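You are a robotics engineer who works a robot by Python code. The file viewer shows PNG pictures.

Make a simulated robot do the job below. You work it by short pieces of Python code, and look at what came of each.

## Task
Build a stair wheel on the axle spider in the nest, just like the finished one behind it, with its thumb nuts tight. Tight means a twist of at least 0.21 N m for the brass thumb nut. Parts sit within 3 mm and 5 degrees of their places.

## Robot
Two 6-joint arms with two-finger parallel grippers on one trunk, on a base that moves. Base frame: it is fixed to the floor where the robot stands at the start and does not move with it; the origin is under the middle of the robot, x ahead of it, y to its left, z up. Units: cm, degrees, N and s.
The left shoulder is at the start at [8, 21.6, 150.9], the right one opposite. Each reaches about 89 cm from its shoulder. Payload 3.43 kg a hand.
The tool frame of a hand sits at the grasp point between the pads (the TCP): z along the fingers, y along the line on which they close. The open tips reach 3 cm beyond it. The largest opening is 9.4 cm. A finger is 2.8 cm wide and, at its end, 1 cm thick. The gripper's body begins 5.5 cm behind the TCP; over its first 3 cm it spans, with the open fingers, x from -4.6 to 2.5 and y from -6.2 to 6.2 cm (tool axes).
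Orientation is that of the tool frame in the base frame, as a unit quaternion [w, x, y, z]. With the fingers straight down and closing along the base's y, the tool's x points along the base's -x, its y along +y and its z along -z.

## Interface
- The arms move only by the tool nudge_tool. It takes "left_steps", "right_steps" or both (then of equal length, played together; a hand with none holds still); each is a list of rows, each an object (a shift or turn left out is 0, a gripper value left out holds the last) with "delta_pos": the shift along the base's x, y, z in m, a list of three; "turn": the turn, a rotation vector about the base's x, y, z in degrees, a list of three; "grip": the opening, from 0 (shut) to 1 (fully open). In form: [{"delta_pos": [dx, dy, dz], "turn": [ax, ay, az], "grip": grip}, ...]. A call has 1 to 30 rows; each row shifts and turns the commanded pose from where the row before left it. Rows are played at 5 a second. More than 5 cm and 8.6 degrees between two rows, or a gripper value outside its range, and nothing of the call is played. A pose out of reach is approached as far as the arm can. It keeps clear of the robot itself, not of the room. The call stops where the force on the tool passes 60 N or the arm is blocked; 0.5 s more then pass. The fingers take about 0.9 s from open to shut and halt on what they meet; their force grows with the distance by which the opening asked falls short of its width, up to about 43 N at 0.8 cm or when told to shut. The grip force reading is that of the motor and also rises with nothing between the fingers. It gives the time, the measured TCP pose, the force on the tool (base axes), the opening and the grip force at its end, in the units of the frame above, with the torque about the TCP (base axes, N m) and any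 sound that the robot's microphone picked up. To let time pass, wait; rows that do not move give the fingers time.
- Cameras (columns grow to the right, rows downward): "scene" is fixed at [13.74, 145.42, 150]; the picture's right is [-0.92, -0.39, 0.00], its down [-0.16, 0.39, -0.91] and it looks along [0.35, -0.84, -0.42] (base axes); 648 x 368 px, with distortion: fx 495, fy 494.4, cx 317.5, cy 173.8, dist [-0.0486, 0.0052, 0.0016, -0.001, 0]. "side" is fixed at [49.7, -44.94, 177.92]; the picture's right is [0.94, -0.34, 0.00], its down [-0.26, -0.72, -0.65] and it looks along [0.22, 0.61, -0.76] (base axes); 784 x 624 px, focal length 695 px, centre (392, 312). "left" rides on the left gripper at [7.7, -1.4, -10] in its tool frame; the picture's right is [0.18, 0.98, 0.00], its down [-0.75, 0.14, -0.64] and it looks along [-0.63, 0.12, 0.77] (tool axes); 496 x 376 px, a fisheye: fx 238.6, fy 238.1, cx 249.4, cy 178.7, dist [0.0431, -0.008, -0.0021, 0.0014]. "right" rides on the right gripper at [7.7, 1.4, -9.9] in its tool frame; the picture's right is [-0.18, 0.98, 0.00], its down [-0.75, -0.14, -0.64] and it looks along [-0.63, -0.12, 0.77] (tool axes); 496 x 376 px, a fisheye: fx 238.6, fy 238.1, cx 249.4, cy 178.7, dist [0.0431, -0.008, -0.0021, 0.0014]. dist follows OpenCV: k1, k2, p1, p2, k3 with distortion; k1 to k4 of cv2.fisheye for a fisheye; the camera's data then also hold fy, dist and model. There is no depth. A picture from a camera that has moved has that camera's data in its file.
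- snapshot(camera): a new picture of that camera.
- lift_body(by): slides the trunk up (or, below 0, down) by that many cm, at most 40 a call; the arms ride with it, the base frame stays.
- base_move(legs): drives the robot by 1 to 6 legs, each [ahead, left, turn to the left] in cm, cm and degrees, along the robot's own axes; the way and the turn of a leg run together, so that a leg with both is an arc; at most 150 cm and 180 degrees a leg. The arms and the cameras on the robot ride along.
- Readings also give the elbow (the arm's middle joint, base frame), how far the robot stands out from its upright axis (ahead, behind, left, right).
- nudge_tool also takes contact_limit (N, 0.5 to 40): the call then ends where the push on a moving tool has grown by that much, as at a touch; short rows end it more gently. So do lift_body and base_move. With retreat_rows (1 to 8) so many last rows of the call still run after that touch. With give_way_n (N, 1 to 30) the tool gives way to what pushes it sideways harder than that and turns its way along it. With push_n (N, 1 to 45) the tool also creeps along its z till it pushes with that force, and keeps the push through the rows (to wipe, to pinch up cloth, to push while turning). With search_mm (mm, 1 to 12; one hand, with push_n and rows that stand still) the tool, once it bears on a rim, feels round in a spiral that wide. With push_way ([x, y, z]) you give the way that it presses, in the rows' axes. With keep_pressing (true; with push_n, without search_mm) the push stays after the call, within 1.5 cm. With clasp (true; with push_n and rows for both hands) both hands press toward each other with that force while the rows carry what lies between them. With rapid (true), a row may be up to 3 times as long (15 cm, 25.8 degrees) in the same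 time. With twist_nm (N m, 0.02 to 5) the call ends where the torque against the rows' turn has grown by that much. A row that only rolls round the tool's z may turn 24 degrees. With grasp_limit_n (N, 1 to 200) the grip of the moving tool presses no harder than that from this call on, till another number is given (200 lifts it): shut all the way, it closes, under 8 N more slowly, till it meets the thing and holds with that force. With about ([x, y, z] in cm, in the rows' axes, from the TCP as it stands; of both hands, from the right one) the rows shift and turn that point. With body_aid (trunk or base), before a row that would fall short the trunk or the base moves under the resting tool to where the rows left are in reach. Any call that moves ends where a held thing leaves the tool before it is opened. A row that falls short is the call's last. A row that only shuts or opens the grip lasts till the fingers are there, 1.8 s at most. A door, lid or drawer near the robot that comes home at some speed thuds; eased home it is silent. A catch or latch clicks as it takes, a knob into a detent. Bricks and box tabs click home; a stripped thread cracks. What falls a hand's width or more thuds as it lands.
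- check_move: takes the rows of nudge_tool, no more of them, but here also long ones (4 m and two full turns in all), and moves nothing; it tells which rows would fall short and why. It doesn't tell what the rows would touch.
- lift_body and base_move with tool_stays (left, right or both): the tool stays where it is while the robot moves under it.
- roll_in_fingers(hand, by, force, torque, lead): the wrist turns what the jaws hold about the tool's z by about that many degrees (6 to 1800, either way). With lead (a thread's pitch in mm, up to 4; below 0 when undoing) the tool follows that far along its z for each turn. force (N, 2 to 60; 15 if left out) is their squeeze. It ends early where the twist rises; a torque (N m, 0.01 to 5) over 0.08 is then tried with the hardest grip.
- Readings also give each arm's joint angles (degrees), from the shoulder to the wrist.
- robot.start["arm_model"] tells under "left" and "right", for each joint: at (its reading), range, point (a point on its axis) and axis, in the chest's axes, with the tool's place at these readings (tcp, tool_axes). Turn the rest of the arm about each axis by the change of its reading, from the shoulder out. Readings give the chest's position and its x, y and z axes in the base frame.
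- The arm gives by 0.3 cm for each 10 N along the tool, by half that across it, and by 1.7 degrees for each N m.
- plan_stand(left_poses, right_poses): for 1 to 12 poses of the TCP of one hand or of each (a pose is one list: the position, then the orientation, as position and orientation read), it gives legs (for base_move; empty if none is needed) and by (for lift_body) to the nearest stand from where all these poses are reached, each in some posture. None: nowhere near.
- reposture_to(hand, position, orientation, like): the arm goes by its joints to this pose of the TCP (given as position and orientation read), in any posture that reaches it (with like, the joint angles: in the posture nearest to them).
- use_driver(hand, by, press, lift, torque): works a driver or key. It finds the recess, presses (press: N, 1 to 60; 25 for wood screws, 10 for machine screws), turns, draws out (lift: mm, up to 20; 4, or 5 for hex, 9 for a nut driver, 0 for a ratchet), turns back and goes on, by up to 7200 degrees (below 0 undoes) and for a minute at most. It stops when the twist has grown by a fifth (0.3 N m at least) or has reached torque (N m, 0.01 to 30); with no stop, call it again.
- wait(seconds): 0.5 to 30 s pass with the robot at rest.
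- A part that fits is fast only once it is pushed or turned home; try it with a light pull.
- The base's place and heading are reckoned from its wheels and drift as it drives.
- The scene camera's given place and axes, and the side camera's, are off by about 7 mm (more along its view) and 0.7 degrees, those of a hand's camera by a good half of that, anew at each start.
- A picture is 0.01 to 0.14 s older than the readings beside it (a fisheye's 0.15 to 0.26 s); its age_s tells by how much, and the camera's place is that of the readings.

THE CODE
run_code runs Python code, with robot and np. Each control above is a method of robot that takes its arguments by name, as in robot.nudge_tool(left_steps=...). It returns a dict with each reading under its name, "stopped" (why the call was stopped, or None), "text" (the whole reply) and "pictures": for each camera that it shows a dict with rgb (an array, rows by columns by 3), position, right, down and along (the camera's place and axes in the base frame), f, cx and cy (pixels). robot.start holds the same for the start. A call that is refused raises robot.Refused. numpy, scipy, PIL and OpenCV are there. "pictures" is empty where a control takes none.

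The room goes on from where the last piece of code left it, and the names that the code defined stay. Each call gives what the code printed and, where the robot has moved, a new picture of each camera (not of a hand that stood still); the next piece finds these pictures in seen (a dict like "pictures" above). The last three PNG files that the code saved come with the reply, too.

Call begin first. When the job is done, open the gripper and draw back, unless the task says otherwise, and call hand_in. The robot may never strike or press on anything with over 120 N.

Request:
begin()

```text
The code runs in /workdir/runs/start0.
clock: 0.0
left_position: [47.35, 33.33, 100.01]
left_orientation: [0.0, 0.0, 1.0, 0.0]
left_wrist_force: [-0.2, -0.5, 0.2]
left_torque: [0.02, 0.02, 0.04]
left_finger_gap: 9.41
left_gripper_force: 0.2
left_joint angles: [16.7, 9.4, 0.0, 95.9, 0.0, -105.3, -16.7]
left_elbow: [17.26, 24.38, 115.55]
right_position: [53.2, -5.47, 108.68]
right_orientation: [0.0, 0.001, 1.0, 0.0]
right_wrist_force: [0.2, 0.0, 0.3]
right_torque: [0.02, -0.04, 0.04]
right_finger_gap: 9.44
right_gripper_force: 0.1
right_joint angles: [-19.6, 23.4, 0.0, 91.8, 0.0, -115.2, 19.6]
right_elbow: [24.84, -15.47, 118.93]
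trunk travel left (down, up): [-84.0, 0.0]
robot x, y, heading: [0.33, -0.04, -0.0]
stands out: [58.4, 33.2, 39.6, 30.5]
chest position: [0.01, 0.04, 150.87]
chest axes: [[1.0, 0.0, -0.0002], [0.0, 1.0, -0.0001], [0.0002, 0.0001, 1.0]]
at 0 s; pictures: scene, right, left, side
```

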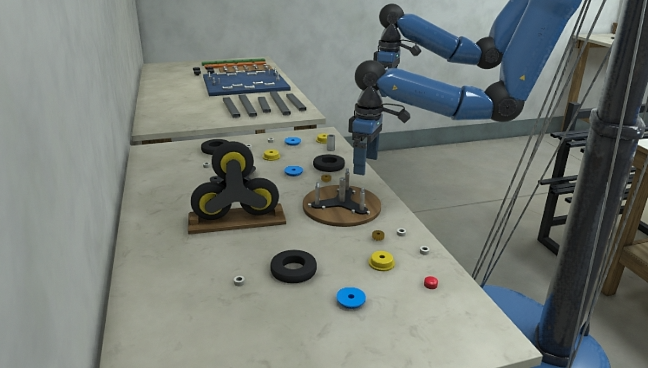

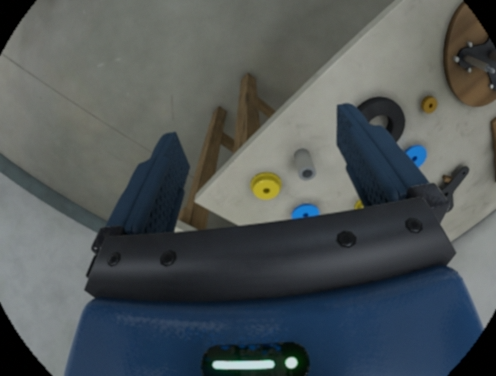

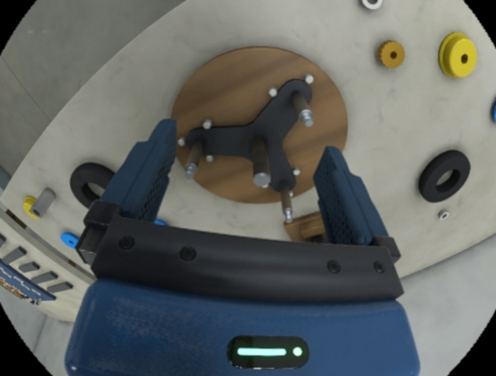

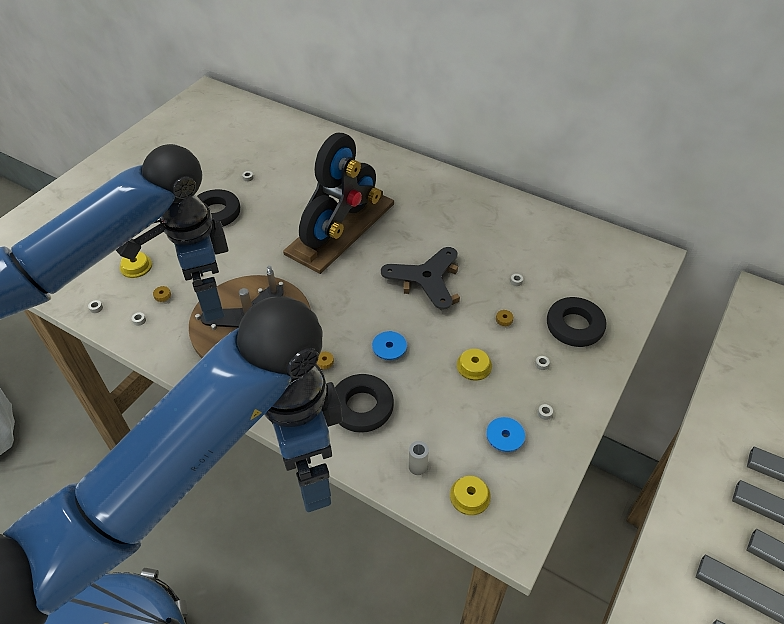

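```python
import cv2, numpy as np, os
from PIL import Image
print(robot.start.keys())
P=robot.start['pictures']
for k,v in P.items():
    print(k,{a:(b if a!='rgb' else b.shape) for a,b in v.items()})
print(robot.start['arm_model'])
def crop(pic,x0,y0,x1,y1,s,name):
    im=Image.fromarray(pic['rgb'] if isinstance(pic,dict) else pic).crop((x0,y0,x1,y1))
    im=im.resize((int((x1-x0)*s),int((y1-y0)*s)),Image.LANCZOS); im.save(name); return im
crop(P['side'],270,120,470,320,5,'a.png')
crop(P['scene'],170,120,450,320,4,'b.png')
crop(P['side'],340,240,640,530,3.5,'c.png')
```

```text
dict_keys(['stopped', 'text', 'clock', 'left_position', 'left_orientation', 'left_wrist_force', 'left_torque', 'left_finger_gap', 'left_gripper_force', 'left_joint angles', 'left_elbow', 'right_position', 'right_orientation', 'right_wrist_force', 'right_torque', 'right_finger_gap', 'right_gripper_force', 'right_joint angles', 'right_elbow', 'trunk travel left (down, up)', 'robot x, y, heading', 'stands out', 'chest position', 'chest axes', 'pictures', 'arm_model'])
scene {'position': array([ 13.74, 145.42, 150.  ]), 'right': array([-0.9224, -0.3863,  0.    ]), 'down': array([-0.1614,  0.3853, -0.9086]), 'along': array([ 0.351 , -0.838 , -0.4177]), 'f': 495.0, 'cx': 317.5, 'cy': 173.8, 'fy': 494.4, 'dist': array([-0.0486,  0.0052,  0.0016, -0.001 ,  0.    ]), 'model': 'radial', 'age_s': 0.048, 'rgb': (368, 648, 3)}
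right {'position': array([ 45.63,  -3.99, 118.54]), 'right': array([ 1.843e-01,  9.828e-01, -3.000e-04]), 'down': array([ 0.7524, -0.1409,  0.6435]), 'along': array([ 0.6324, -0.1188, -0.7655]), 'f': 238.6, 'cx': 249.4, 'cy': 178.7, 'fy': 238.1, 'dist': array([ 0.0431, -0.008 , -0.0021,  0.0014]), 'model': 'fisheye', 'age_s': 0.188, 'rgb': (376, 496, 3)}
left {'position': array([ 39.79,  31.9 , 109.85]), 'right': array([-1.854e-01,  9.826e-01, -5.000e-04]), 'down': array([0.7542, 0.1427, 0.6409]), 'along': array([ 0.63  ,  0.1185, -0.7675]), 'f': 238.6, 'cx': 249.4, 'cy': 178.7, 'fy': 238.1, 'dist': array([ 0.0431, -0.008 , -0.0021,  0.0014]), 'model': 'fisheye', 'age_s': 0.244, 'rgb': (376, 496, 3)}
side {'position': array([ 49.7 , -44.94, 177.92]), 'right': array([ 0.9391, -0.3436,  0.    ]), 'down': array([-0.2625, -0.7175, -0.6452]), 'along': array([ 0.2217,  0.6059, -0.764 ]), 'f': 694.7, 'cx': 392.0, 'cy': 312.0, 'age_s': 0.03, 'rgb': (624, 784, 3)}
{'left': {'at': [16.69, 9.36, 0.0, 95.91, 0.0, -105.27, -16.69], 'range': [[-107.0, 107.0], [-66.0, 124.0], [0.0, 0.0], [2.0, 147.0], [-164.0, 164.0], [-115.0, 115.0], [-172.0, 172.0]], 'point': [[7.96, 21.55, 10.21], [7.97, 21.55, 0.02], [9.66, 22.06, -10.7], [17.12, 24.3, -35.13], [27.44, 27.39, -36.02], [47.39, 33.38, -30.33], [47.39, 33.38, -37.33]], 'axis': [[-0.0002, -0.0001, 1.0], [0.2872, -0.9579, 0.0], [0.0, 0.0, 0.0], [0.2872, -0.9579, 0.0], [-0.924, -0.2771, -0.2637], [0.2873, -0.9579, 0.0], [-0.0002, -0.0001, 1.0]], 'slides': [False, False, False, False, False, False, False], 'tcp': [47.4, 33.38, -50.83], 'tool_axes': [[-1.0, 0.0, -0.0002], [0.0, 1.0, 0.0001], [0.0002, 0.0001, -1.0]]}, 'right': {'at': [-19.64, 23.42, 0.0, 91.77, -0.02, -115.16, 19.62], 'range': [[-107.0, 107.0], [-66.0, 124.0], [0.0, 0.0], [2.0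, 147.0], [-164.0, 164.0], [-115.0, 115.0], [-172.0, 172.0]], 'point': [[7.96, -21.57, 10.21], [7.97, -21.57, 0.02], [12.04, -20.12, -9.95], [24.74, -15.59, -31.76], [34.88, -11.97, -30.78], [53.29, -5.4, -21.58], [53.29, -5.4, -28.58]], 'axis': [[0.0002, 0.0001, -1.0], [0.336, -0.9418, 0.0], [0.0, 0.0, 0.0], [0.336, -0.9418, 0.0], [0.8522, 0.3041, 0.4259], [0.3359, -0.9419, 0.0003], [0.0008, 0.0, -1.0]], 'slides': [False, False, False, False, False, False, False], 'tcp': [53.3, -5.4, -42.08], 'tool_axes': [[-1.0, -0.0002, -0.0008], [-0.0002, 1.0, 0.0], [0.0008, 0.0, -1.0]]}}
at 0 s; pictures: a.png, b.png, c.png
```

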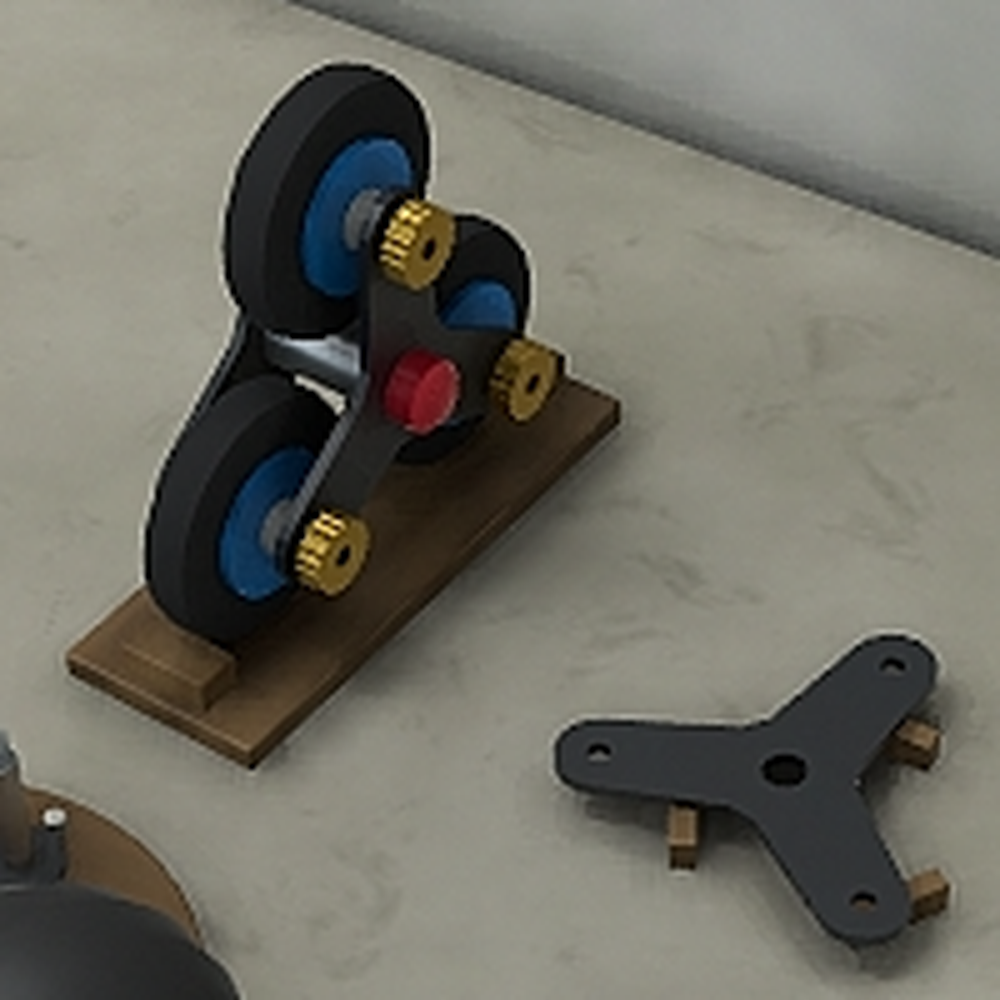

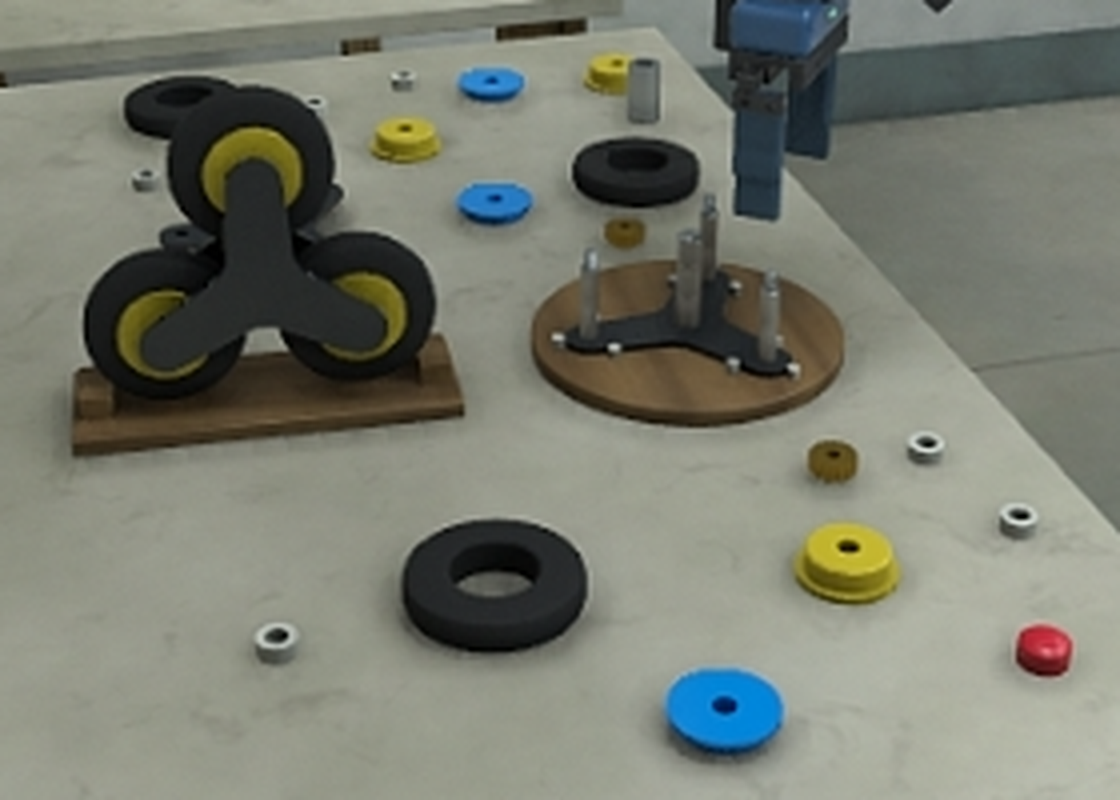

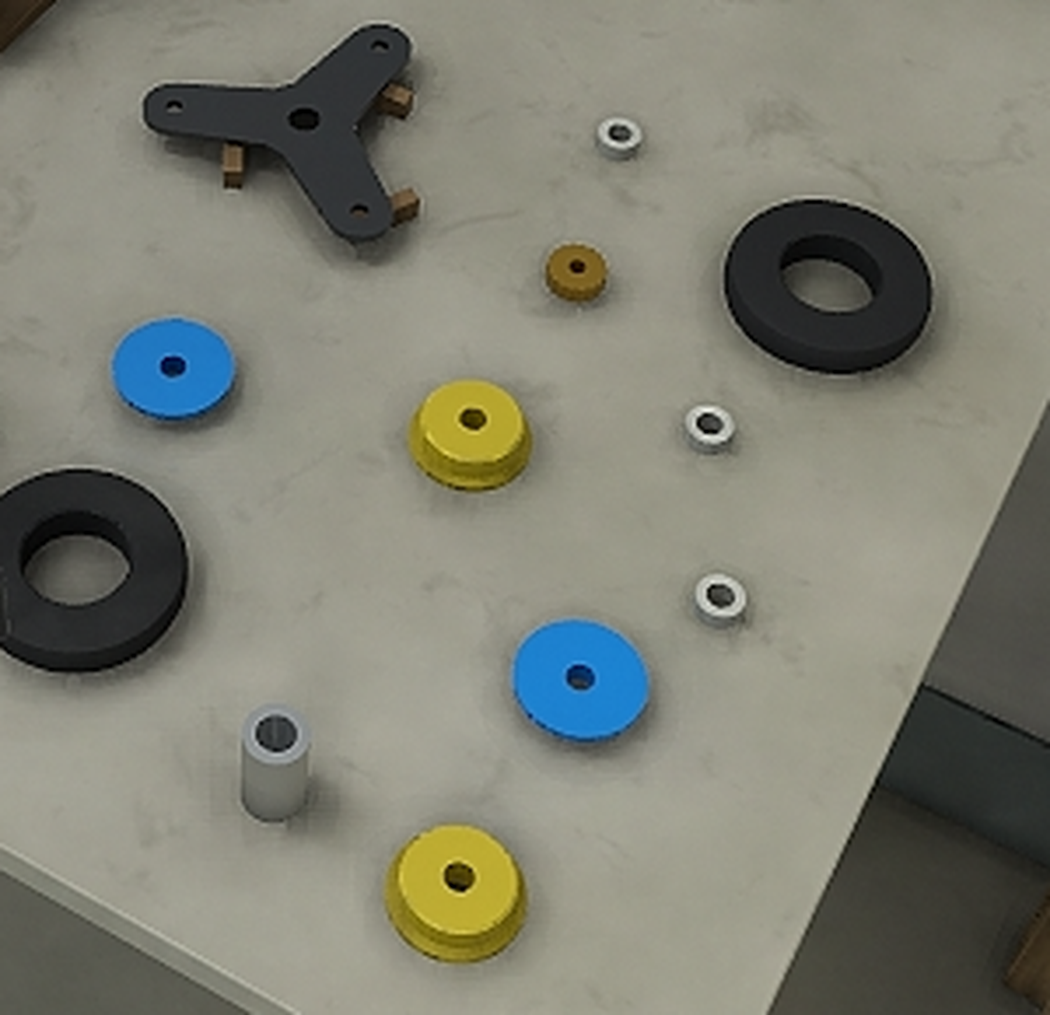

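```python
from scipy.spatial.transform import Rotation as Rot
from scipy.optimize import least_squares
def Kmat(p): return np.array([[p['f'],0,p['cx']],[0,p.get('fy',p['f']),p['cy']],[0,0,1.]])
def Rcam(p):
    R=np.array([p['right'],p['down'],p['along']],float)
    u,s,vt=np.linalg.svd(R); return u@vt
def und(p,uv):
    uv=np.asarray(uv,float).reshape(-1,1,2); K=Kmat(p); m=p.get('model')
    if m=='fisheye': n=cv2.fisheye.undistortPoints(uv,K,np.asarray(p['dist'],float))
    elif m=='radial': n=cv2.undistortPoints(uv,K,np.asarray(p['dist'],float))
    else: n=(uv-[p['cx'],p['cy']])/p['f']
    n=n.reshape(-1,2); d=np.c_[n,np.ones(len(n))]
    return d/np.linalg.norm(d,axis=1,keepdims=True)
def ray(p,uv): return und(p,uv)@Rcam(p)
def projc(p,c):
    c=np.atleast_2d(c); m=p.get('model'); fy=p.get('fy',p['f'])
    if m=='fisheye':
        r=np.hypot(c[:,0],c[:,1])+1e-12; th=np.arctan2(r,c[:,2]); k=p['dist']
        td=th*(1+k[0]*th**2+k[1]*th**4+k[2]*th**6+k[3]*th**8)
        return np.c_[p['f']*td*c[:,0]/r+p['cx'],fy*td*c[:,1]/r+p['cy']]
    x=c[:,0]/c[:,2]; y=c[:,1]/c[:,2]
    if m=='radial':
        k1,k2,p1,p2,k3=p['dist']; r2=x*x+y*y; s=1+k1*r2+k2*r2**2+k3*r2**3
        x,y=x*s+2*p1*x*y+p2*(r2+2*x*x), y*s+p1*(r2+2*y*y)+2*p2*x*y
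    return np.c_[p['f']*x+p['cx'],fy*y+p['cy']]
def proj(p,X): return projc(p,(np.atleast_2d(X)-p['position'])@Rcam(p).T)
def onz(p,uv,z):
    d=ray(p,uv); t=(z-p['position'][2])/d[:,2]; return p['position']+d*t[:,None]
def tri(obs):
    A=np.zeros((3,3));b=np.zeros(3)
    for p,uv in obs:
        d=ray(p,uv)[0]; M=np.eye(3)-np.outer(d,d); A+=M;b+=M@p['position']
    X=np.linalg.solve(A,b); return X,[np.round(proj(p,X)[0]-uv,1) for p,uv in obs]
np.set_printoptions(precision=2,suppress=True,linewidth=160)
S,C=P['side'],P['scene']
pts={'blueA':((389.5,344.5),(293.5,169.5)),'blueB':((505.7,433.5),(293,140)),'yelA':((475.2,359.7),(271,152)),'yelB':((471.2,490.5),(324,135.7)),'sleeve':((419,449.5),(331,135.5)),
'sp1':((545.7,410),(270.5,139)),'sp2':((517,278),(206.5,163.7)),'sp3':((247.5,174),(239,279)),'sp4':((138,317),(401.3,230.7)),'sp5':((95,304.7),(424.7,248.7)),'nutL':((162,291.5),(378.3,233.7))}
for k,(a,b) in pts.items(): print(k,*tri([(S,a),(C,b)]))
```

```text
blueA [73.58 20.5  87.64] [array([ 2.1, -1.9]), array([1.4, 0.6])]
blueB [83.98 -1.27 88.12] [array([ 2.6, -2.4]), array([1.3, 0.7])]
yelA [85.35 12.47 88.44] [array([ 2.8, -2.8]), array([1.7, 0.9])]
yelB [75.15 -8.12 88.74] [array([ 2.1, -1.8]), array([1. , 0.4])]
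sleeve [69.93 -1.35 91.9 ] [array([ 1.9, -1.5]), array([0.9, 0.4])]
sp1 [91.76  0.54 87.87] [array([ 3.2, -3.2]), array([1.7, 1. ])]
sp2 [100.43  27.19  87.46] [array([ 3. , -3.5]), array([2.2, 1.5])]
sp3 [61.38 73.33 86.45] [array([ 1.5, -1.3]), array([1.8, 0.8])]
sp4 [35.05 41.28 86.68] [array([ 0.1, -0. ]), array([0.1, 0. ])]
sp5 [28.23 46.82 86.52] [array([-0.6,  0.2]), array([-0.5, -0. ])]
nutL [39.74 45.41 87.06] [array([-0.1,  0. ]), array([-0.1, -0. ])]
at 0 s; pictures: none, as the robot has not moved
```

```python
for uv in [(528,590),(686,248),(208,75),(33,311)]: print('side',uv,onz(S,uv,86))
for uv in [(541,357),(334,127),(130,145),(100,367)]: print('scene',uv,onz(C,uv,86))
print(tri([(S,(528,590)),(C,(334,127))]))
for k,uv,z in [('tyreR',(576.5,318),88),('tyreM',(362,399),88),('tyreL',(217,204),88),('plate',(427,274),89),('nutR',(504.5,316),87.5),('nutM',(324,358),87.5),('sp6',(542.5,361),87)]: print(k,onz(S,uv,z))
for k,uv,z in [('blueL',(351,296),87),('cap',(431,280),87.5),('yelL',(382,256.5),87.7),('tyreL',(294,262),88),('nest',(342,205),87)]: print(k,onz(C,uv,z))
L=P['left']
print(tri([(L,(261,180)),(C,(342,179)),(S,(244,291))]))
crop(P['left'],150,20,380,250,4,'a.png')
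crop(P['scene'],400,0,648,368,2.5,'b.png')
```

```text
side (528, 590) [[ 76.72 -22.32  86.  ]]
side (686, 248) [[133.63  23.76  86.  ]]
side (208, 75) [[ 60.27 114.21  86.  ]]
side (33, 311) [[17.99 49.56 86.  ]]
scene (541, 357) [[ 2.5  72.05 86.  ]]
scene (334, 127) [[ 78.49 -25.85  86.  ]]
scene (130, 145) [[138.85  20.05  86.  ]]
scene (100, 367) [[ 71.2  103.16  86.  ]]
(array([ 76.8 , -22.48,  87.16]), [array([ 2.5, -2.1]), array([1. , 0.4])])
tyreR [[104.48  14.47  88.  ]]
tyreM [[65.48 11.57 88.  ]]
tyreL [[53.21 63.99 88.  ]]
plate [[84.28 31.67 89.  ]]
nutR [[93.54 19.38 87.5 ]]
nutM [[62.3  21.42 87.5 ]]
sp6 [[95.37  9.07 87.  ]]
blueL [[38.08 70.06 87.  ]]
cap [[24.3  59.46 87.5 ]]
yelL [[35.99 55.35 87.7 ]]
tyreL [[52.87 65.14 88.  ]]
nest [[52.88 34.97 87.  ]]
(array([52.99, 34.79, 94.06]), [array([-7.1,  1.5]), array([0.4, 1.9]), array([-1.3, -3.3])])
at 0 s; pictures: a.png, b.png
```

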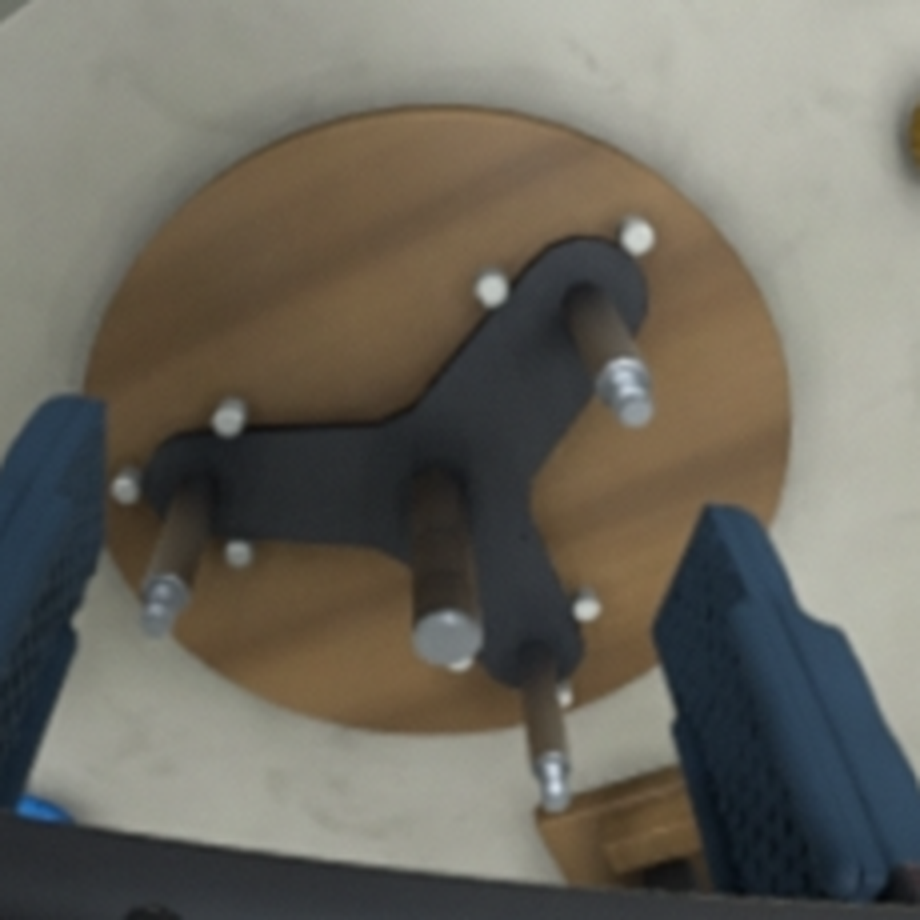

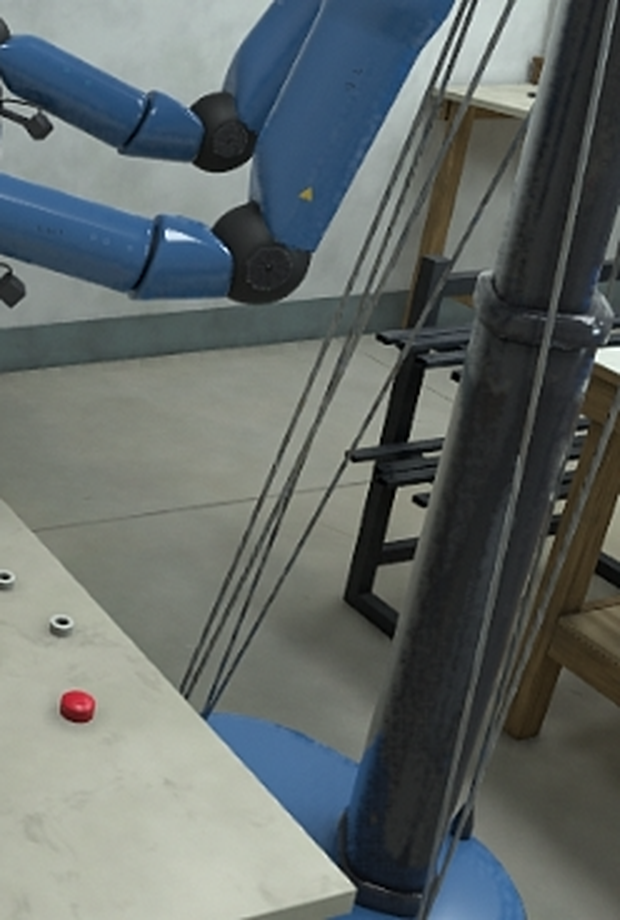

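```python
ST={'r':robot.start}
LOG=[]
R0=np.diag([-1.,1,-1])
def Rz(a): return Rot.from_euler('z',a,degrees=True).as_matrix()
def q2R(q): return Rot.from_quat([q[1],q[2],q[3],q[0]]).as_matrix()
def R2q(R): q=Rot.from_matrix(R).as_quat(); return [float(q[3]),float(q[0]),float(q[1]),float(q[2])]
def upd(r):
    if 'left_position' in r or 'right_position' in r:
        d=dict(ST['r']); d.update(r); ST['r']=d
    return r
def pose(h): r=ST['r']; return np.array(r[h+'_position'],float),q2R(r[h+'_orientation'])
def down(yaw): return Rz(yaw)@R0
def yawof(R): return np.degrees(np.arctan2(-R[0,1],R[1,1]))
def show(h=None,r=None):
    r=r or ST['r']
    for k in ([h] if h else ['left','right']):
        p,R=pose(k)
        print(k,'p',p,'yaw %.1f'%yawof(R),'zax',np.round(R[:,2],3),'F',r[k+'_wrist_force'],'T',r[k+'_torque'],'gap',r[k+'_finger_gap'],'gf',r[k+'_gripper_force'],'J',r[k+'_joint angles'])
    print('  stopped:',r.get('stopped'),'| t',r['clock'],'chest',r['chest position'])
def mkrows(dp,rv,step=4.0,astep=8.0,grip=None,n=None):
    n=n or int(max(1,np.ceil(np.linalg.norm(dp)/step),np.ceil(np.linalg.norm(rv)/astep)))
    rows=[{'delta_pos':[float(x) for x in np.array(dp)/100/n],'turn':[float(x) for x in np.array(rv)/n]} for i in range(n)]
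    if grip is not None:
        for r in rows: r['grip']=float(grip)
    return rows
def nudge(h,rows,**k):
    r=robot.nudge_tool(**{h+'_steps':rows},**k); upd(r); LOG.append(r['text'])
    return r
def rowsto(h,p=None,R=None,**k):
    p0,Ra=pose(h)
    dp=np.zeros(3) if p is None else np.array(p,float)-p0
    rv=np.zeros(3) if R is None else Rot.from_matrix(R@Ra.T).as_rotvec(degrees=True)
    return mkrows(dp,rv,**k)
def goto(h,p=None,R=None,step=4.0,astep=8.0,grip=None,**k):
    rows=rowsto(h,p,R,step=step,astep=astep,grip=grip)
    for i in range(0,len(rows),30):
        r=nudge(h,rows[i:i+30],**k)
        if r['stopped']: print('STOP',r['stopped']); break
    return r
def chk(h,p=None,R=None):
    return robot.check_move(**{h+'_steps':rowsto(h,p,R)})['text']
print(chk('left',[50,30,107],down(0)))
print(chk('right',[54,-24,108.5],down(0)))
r=goto('left',[51,30,107],down(0)); print(r['text']); print(r.keys())
r=goto('right',[54,-24,108],down(0)); show()
```

```text
left hand would fall short: row 3 (row 3: joint 5 at its end (1 is at the shoulder); short by 0.7 cm and 0.0 degrees; no clear posture reaches the last pose from here; it does with the base -7.1 cm ahead and 7.1 to the left; it does with the tool turned by [15.0, 0.0, 0.0] degrees about the base axes; with body_aid the robot looks for a place from which the rows are in reach)
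right hand would fall short: row 1, 3 (row 1: joint 5 at its end (1 is at the shoulder); short by 1.3 cm and 0.0 degrees; no clear posture reaches the last pose from here; it does with the base 0.0 cm ahead and 10.0 to the left; it does with the tool turned by [-15.0, 0.0, 0.0] degrees about the base axes; with body_aid the robot looks for a place from which the rows are in reach)
clock: 1.2
left_position: [51.11, 30.12, 106.81]
left_orientation: [0.0, 0.0, 1.0, 0.0]
left_wrist_force: [-0.1, 0.2, 0.5]
left_torque: [-0.03, 0.01, -0.01]
left_finger_gap: 9.41
left_gripper_force: 0.0
left_joint angles: [11.2, 16.1, 0.0, 99.2, 0.0, -115.4, -11.2]
left_elbow: [21.53, 24.47, 116.86]
right_position: [53.22, -5.45, 108.66]
right_orientation: [0.0, 0.001, 1.0, 0.0]
right_wrist_force: [-0.7, -0.6, -0.1]
right_torque: [-0.04, 0.0, 0.0]
right_finger_gap: 9.44
right_gripper_force: 0.0
right_joint angles: [-19.6, 23.5, 0.0, 91.7, 0.0, -115.1, 19.6]
right_elbow: [24.84, -15.47, 118.93]
left joints allow a turn about the tool's z of: [0.0, 0.0]
trunk travel left (down, up): [-84.0, 0.0]
robot x, y, heading: [0.33, -0.04, -0.0]
stands out: [58.4, 33.2, 36.3, 30.5]
chest position: [-0.0, 0.06, 150.87]
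chest axes: [[1.0, 0.0, -0.0001], [0.0, 1.0, -0.0002], [0.0001, 0.0002, 1.0]]
dict_keys(['stopped', 'text', 'clock', 'left_position', 'left_orientation', 'left_wrist_force', 'left_torque', 'left_finger_gap', 'left_gripper_force', 'left_joint angles', 'left_elbow', 'right_position', 'right_orientation', 'right_wrist_force', 'right_torque', 'right_finger_gap', 'right_gripper_force', 'right_joint angles', 'right_elbow', "left joints allow a turn about the tool's z of", 'trunk travel left (down, up)', 'robot x, y, heading', 'stands out', 'chest position', 'chest axes', 'pictures'])
left p [ 51.14  30.12 106.85] yaw -0.0 zax [ 0.  0. -1.] F [0.2, -0.3, -0.7] T [0.0, 0.01, -0.02] gap 9.41 gf 0.0 J [11.3, 16.2, 0.0, 99.2, 0.0, -115.4, -11.3]
right p [ 53.68 -10.28 108.27] yaw 0.1 zax [ 0.01  0.   -1.  ] F [0.2, -0.1, 0.2] T [0.01, 0.02, -0.02] gap 9.44 gf 0.1 J [-13.9, 21.3, 0.0, 94.3, 0.1, -115.0, 13.9]
  stopped: None | t 2.1 chest [-0.01, 0.01, 150.87]
at 2 s; pictures: scene, right, left, side
```

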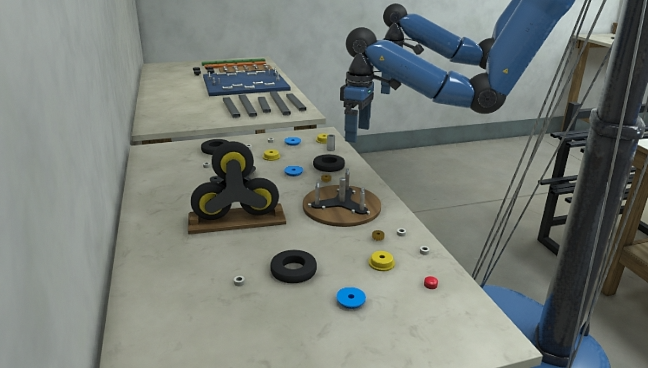

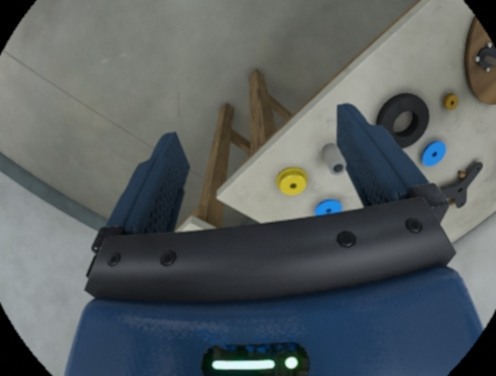

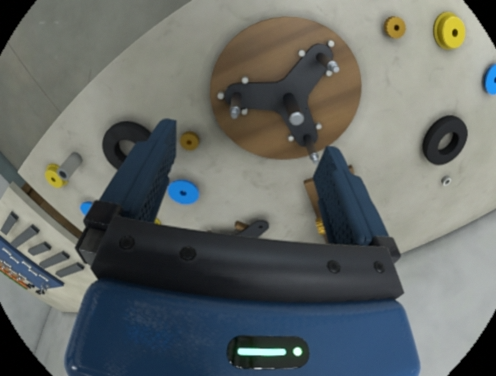

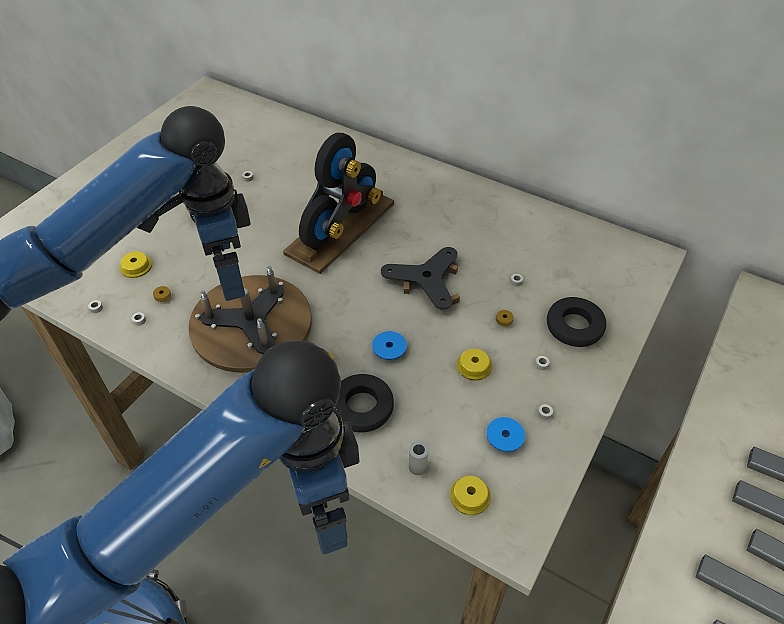

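```python
print(LOG[-1][:400])
goto('right',[53.7,-10.3,106],down(0))
goto('right',[53,-24,106],down(0)); show()
r=upd(robot.base_move(legs=[[0,0,38.2]])); print(r['text'])
```

```text
clock: 2.1
left_position: [51.14, 30.12, 106.85]
left_orientation: [0.0, 0.0, 1.0, 0.0]
left_wrist_force: [0.2, -0.3, -0.7]
left_torque: [0.0, 0.01, -0.02]
left_finger_gap: 9.41
left_gripper_force: 0.0
left_joint angles: [11.3, 16.2, 0.0, 99.2, 0.0, -115.4, -11.3]
left_elbow: [21.53, 24.47, 116.86]
right_position: [53.68, -10.28, 108.27]
right_orientation: [0.004, -0.001, 1.0, 0.002]
right_wrist_f
left p [ 51.18  30.18 106.92] yaw -0.0 zax [ 0.  0. -1.] F [-0.3, 0.2, 0.3] T [-0.05, 0.0, 0.03] gap 9.41 gf 0.0 J [11.3, 16.2, 0.0, 99.2, 0.0, -115.4, -11.3]
right p [ 52.93 -23.68 105.95] yaw 0.1 zax [ 0.  0. -1.] F [-0.9, -0.3, -0.4] T [-0.01, -0.02, 0.03] gap 9.44 gf 0.1 J [2.7, 17.3, 0.0, 96.0, 0.0, -113.3, -2.8]
  stopped: None | t 4.1 chest [0.01, -0.13, 150.89]
clock: 6.1
left_position: [21.8, 55.19, 106.84]
left_orientation: [0.0, -0.324, 0.946, -0.001]
left_wrist_force: [-0.2, 0.0, 0.6]
left_torque: [0.0, -0.07, -0.03]
left_finger_gap: 9.41
left_gripper_force: 0.1
left_joint angles: [11.3, 16.2, 0.0, 99.2, 0.1, -115.4, -11.3]
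left_elbow: [1.97, 32.36, 117.01]
right_position: [56.35, 13.82, 106.05]
right_orientation: [0.0, -0.325, 0.946, -0.003]
right_wrist_force: [-0.5, -0.1, 0.3]
right_torque: [-0.02, 0.0, 0.01]
right_finger_gap: 9.44
right_gripper_force: 0.1
right_joint angles: [2.7, 17.4, 0.0, 95.9, -0.1, -113.3, -2.8]
right_elbow: [31.39, -4.06, 117.4]
trunk travel left (down, up): [-84.0, 0.0]
robot x, y, heading: [0.16, 0.31, 37.9]
stands out: [57.6, 40.1, 36.4, 36.1]
chest position: [-0.11, 0.14, 150.75]
chest axes: [[0.7893, 0.6139, -0.0001], [-0.6139, 0.7893, -0.0007], [-0.0004, 0.0007, 1.0]]
at 6 s; pictures: scene, right, left, side
```

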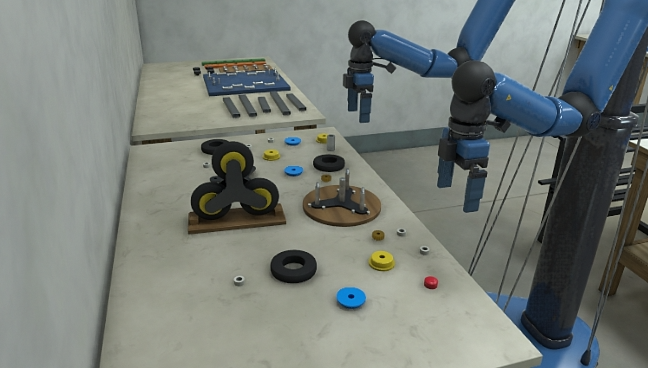

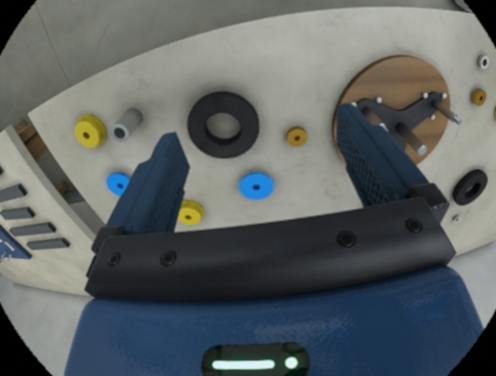

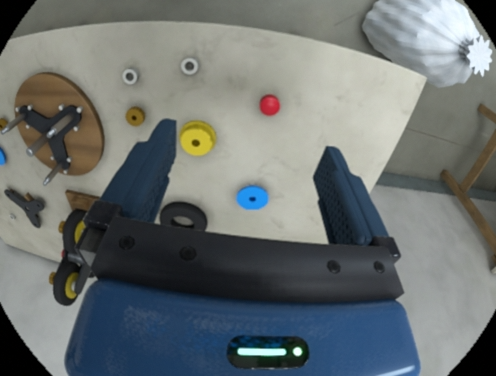

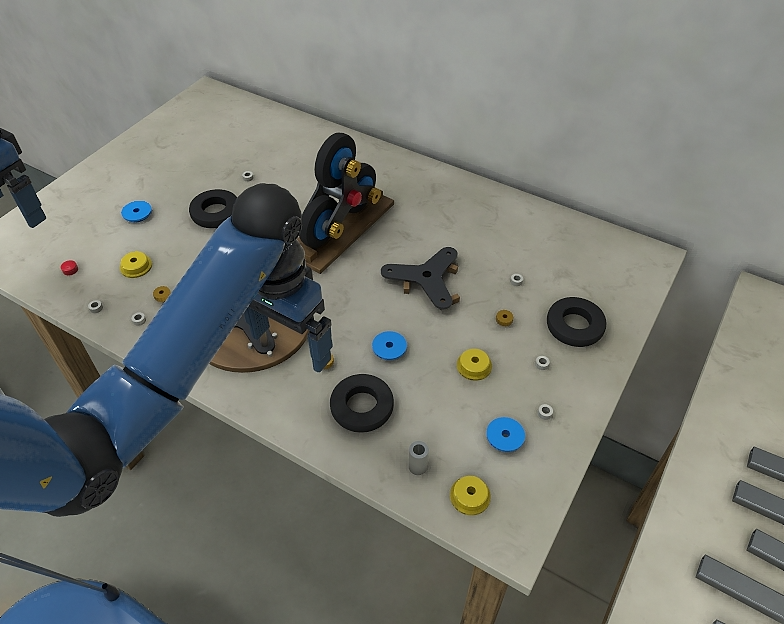

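```python
H=38.2
U=np.array([np.cos(np.radians(H)),np.sin(np.radians(H)),0]); V=np.array([-U[1],U[0],0]); Z=np.array([0,0,1.])
def W(u,v,z): return u*U+v*V+z*Z
def T(p): p=np.asarray(p); return np.stack([p@U,p@V,p@Z],-1)
for z in (15,20,25,30): print(z,T(onz(seen['side'],(110,592),z)))
for uv in [(472,272),(503,170),(560,10),(482,280),(510,180),(567,30)]:
    d=ray(C,uv)[0]
    print(uv,[T(C['position']+d*(vv-C['position']@V)/(d@V)) for vv in (-15,0,15)])
q=R2q(down(H))
print(robot.plan_stand(right_poses=[list(W(95.7,-40.7,88.5))+q,list(W(91,-53,88.5))+q,list(W(63,-5,100))+q],left_poses=[list(W(93.6,19.7,88.5))+q,list(W(63,-5,100))+q]))
crop(seen['scene'],420,0,648,368,2.5,'b.png')
```

```text
15 [[22.98 17.09 15.  ]]
20 [[22.62 14.54 20.  ]]
25 [[22.26 11.98 25.  ]]
30 [[21.9   9.43 30.  ]]
(472, 272) [array([ 11.91, -15.  ,  48.26]), array([22.94, -0.  , 60.9 ]), array([33.97, 15.  , 73.53])]
(503, 170) [array([  6.44, -15.  ,  86.28]), array([18.15, -0.  , 94.19]), array([ 29.86,  15.  , 102.11])]
(560, 10) [array([ -4.01, -15.  , 134.84]), array([  8.99,   0.  , 136.72]), array([ 22. ,  15. , 138.6])]
(482, 280) [array([  7.24, -15.  ,  43.91]), array([18.85, -0.  , 57.09]), array([30.46, 15.  , 70.26])]
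(510, 180) [array([  3.12, -15.  ,  82.36]), array([15.24,  0.  , 90.76]), array([27.36, 15.  , 99.16])]
(567, 30) [array([ -7.77, -15.  , 129.17]), array([  5.71,  -0.  , 131.76]), array([ 19.18,  15.  , 134.35])]
{'stopped': None, 'text': 'legs: None\nby: None', 'legs': None, 'by': None, 'pictures': {}}
at 6 s; pictures: scene, side, b.png
```

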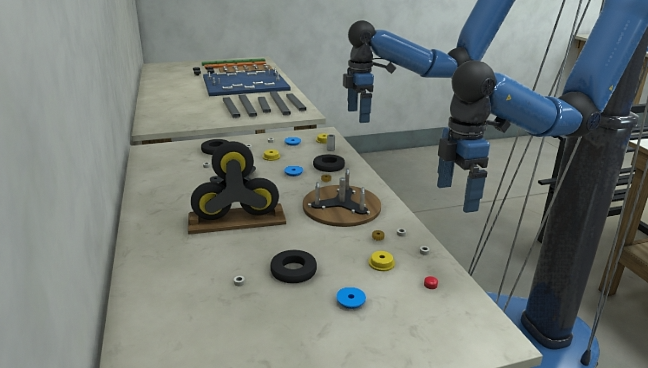

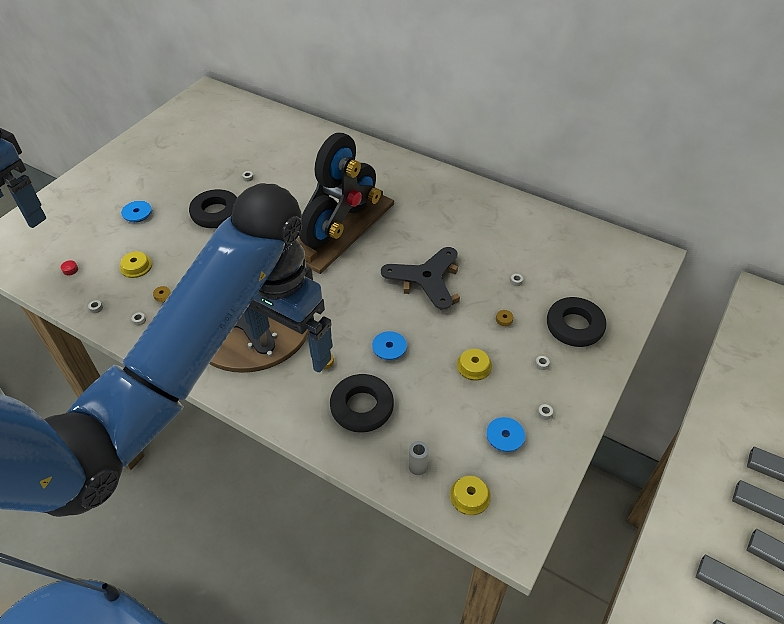

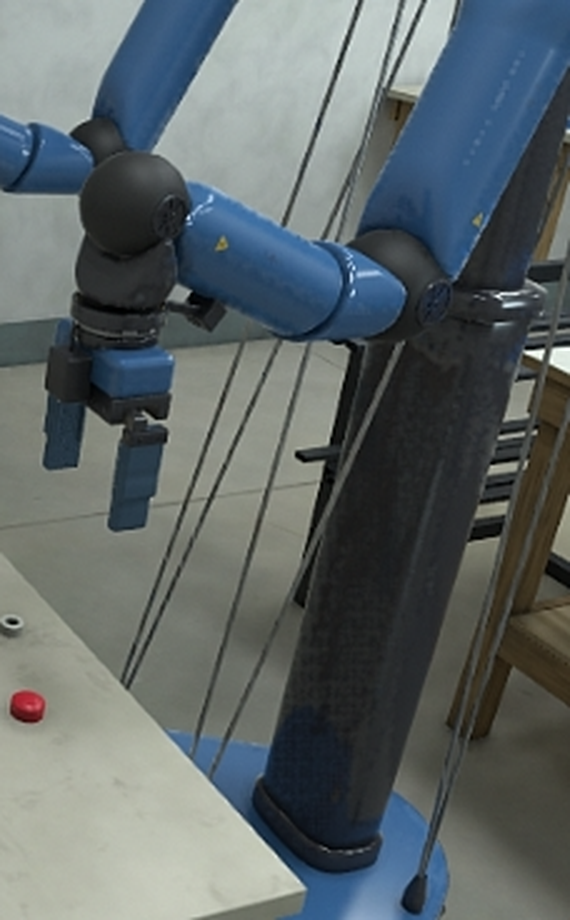

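```python
r=upd(robot.base_move(legs=[[18,-8,0.3]])); print(r['text'])
print(T(pose('left')[0]),T(pose('right')[0]),T(r['chest position']))
```

```text
clock: 8.7
left_position: [41.11, 60.26, 106.83]
left_orientation: [0.001, -0.327, 0.945, 0.0]
left_wrist_force: [0.5, 0.2, -0.2]
left_torque: [0.0, -0.02, 0.01]
left_finger_gap: 9.41
left_gripper_force: 0.1
left_joint angles: [11.3, 16.2, 0.0, 99.2, 0.0, -115.4, -11.3]
left_elbow: [21.79, 37.16, 116.95]
right_position: [75.82, 19.06, 106.05]
right_orientation: [0.001, -0.328, 0.945, -0.001]
right_wrist_force: [-0.1, -0.2, -0.1]
right_torque: [0.0, 0.01, -0.02]
right_finger_gap: 9.44
right_gripper_force: 0.0
right_joint angles: [2.7, 17.4, 0.0, 95.9, -0.1, -113.3, -2.8]
right_elbow: [51.1, 1.49, 117.4]
trunk travel left (down, up): [-84.0, 0.0]
robot x, y, heading: [19.45, 4.92, 38.1]
stands out: [57.5, 38.9, 36.4, 36.2]
chest position: [19.36, 4.96, 150.87]
chest axes: [[0.787, 0.6169, 0.0008], [-0.6169, 0.787, -0.0005], [-0.0009, -0.0001, 1.0]]
[ 69.57  21.93 106.83] [ 71.37 -31.91 106.05] [ 18.28  -8.07 150.87]
at 9 s; pictures: scene, right, left, side
```

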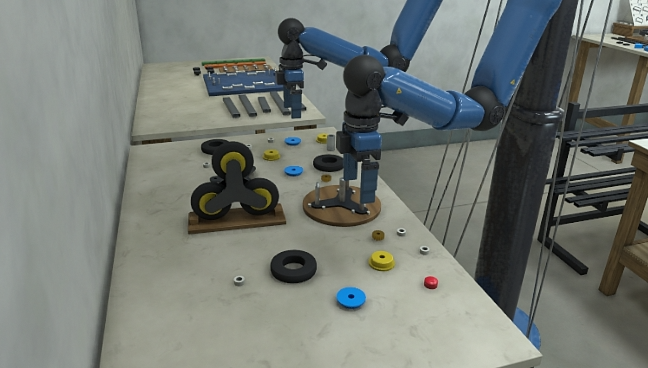

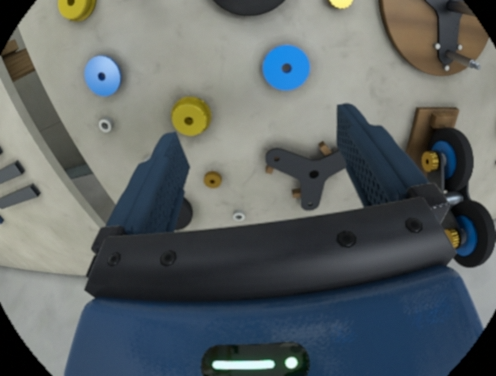

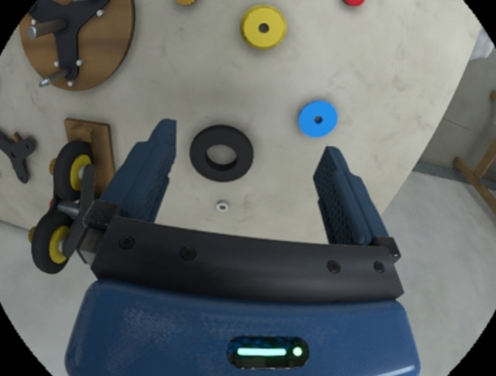

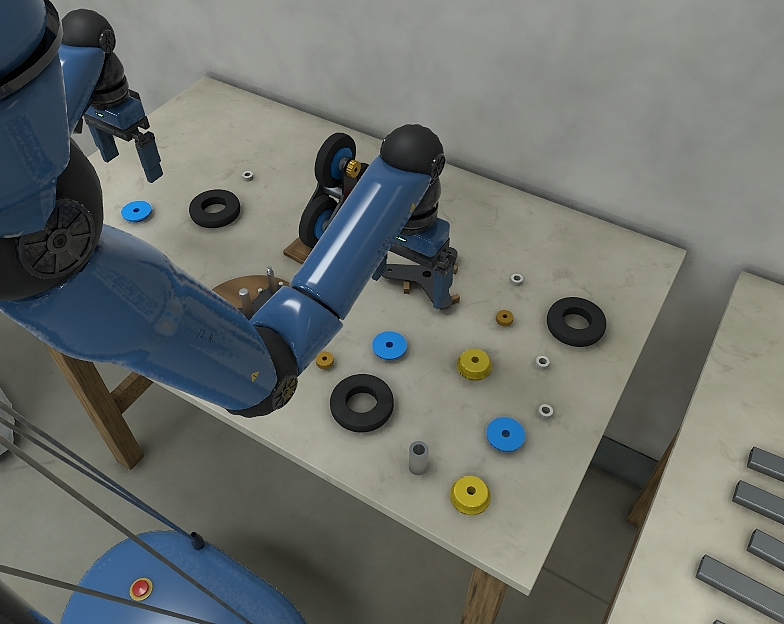

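```python
r=upd(robot.base_move(legs=[[4,0,0]]))
print(T(pose('left')[0]),T(pose('right')[0]),T(r['chest position']),r['robot x, y, heading'],r['stopped'])
VIEWS={'left':[],'right':[]}
def snap(h,store=True,settle=0.0):
    if settle: upd(robot.wait(seconds=settle))
    r=robot.snapshot(camera=h); upd(r); p=dict(r['pictures'][h])
    if h in VIEWS:
        p['tp'],p['tR']=pose(h); p['hand']=h; p['gap']=ST['r'][h+'_finger_gap']; p['J']=ST['r'][h+'_joint angles']
        if store: VIEWS[h].append(p)
    return p
r=robot.snapshot(camera='left'); print(r['text']); print(r.keys())
# left hand: look at the finished wheel from its left side
print(chk('left',W(78,16,104),down(H-60)))
print(chk('right',W(78,-22,104),down(H+60)))
```

```text
[ 73.94  22.01 106.67] [ 75.71 -31.9  105.91] [ 22.98  -8.22 150.87] [22.47, 7.32, 37.7] None
taken
dict_keys(['stopped', 'text', 'taken', 'pictures'])
every row is in reach
every row is in reach
at 10 s; pictures: scene, right, left, side
```

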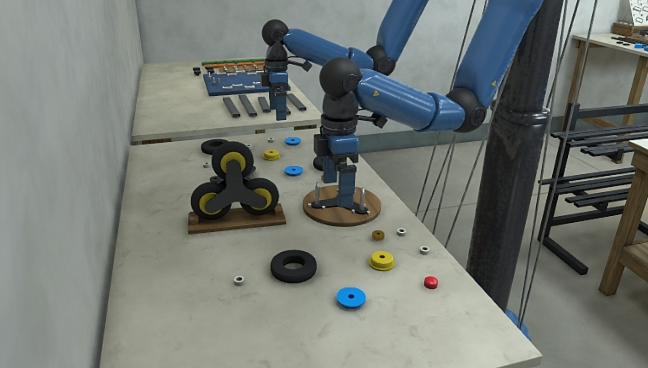

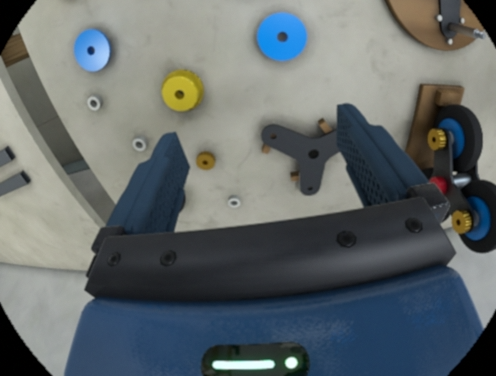

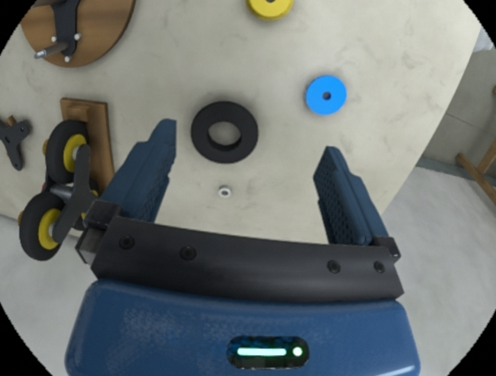

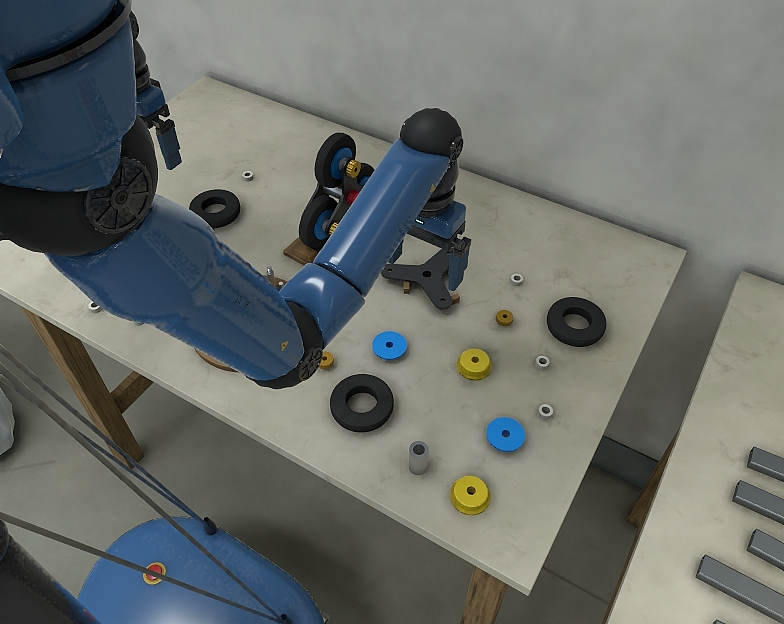

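```python
pl=snap('left'); pr=snap('right')
X,e=tri([(S,(356,169.5)),(pr,(457,224))]); print('top nut',T(X),e)
X,e=tri([(S,(339,231)),(pr,(434,139))]); print('near nut',T(X),e)
def tilt(yaw,t): # fingers lean forward (away from the camera side) by t
    return Rz(yaw)@Rot.from_euler('y',-t,degrees=True).as_matrix()@R0
print(tilt(0,40)[:,2])
print(chk('left',W(70,-2,108),tilt(H,40)))
```

```text
top nut [ 88.05 -11.56 103.95] [array([ 0.4, -0.2]), array([ 0.4, -0.6])]
near nut [ 82.86 -10.96  94.39] [array([ 0.3, -3.2]), array([-2.1, -4.1])]
[ 0.64  0.   -0.77]
every row is in reach
at 10 s; pictures: scene, side
```

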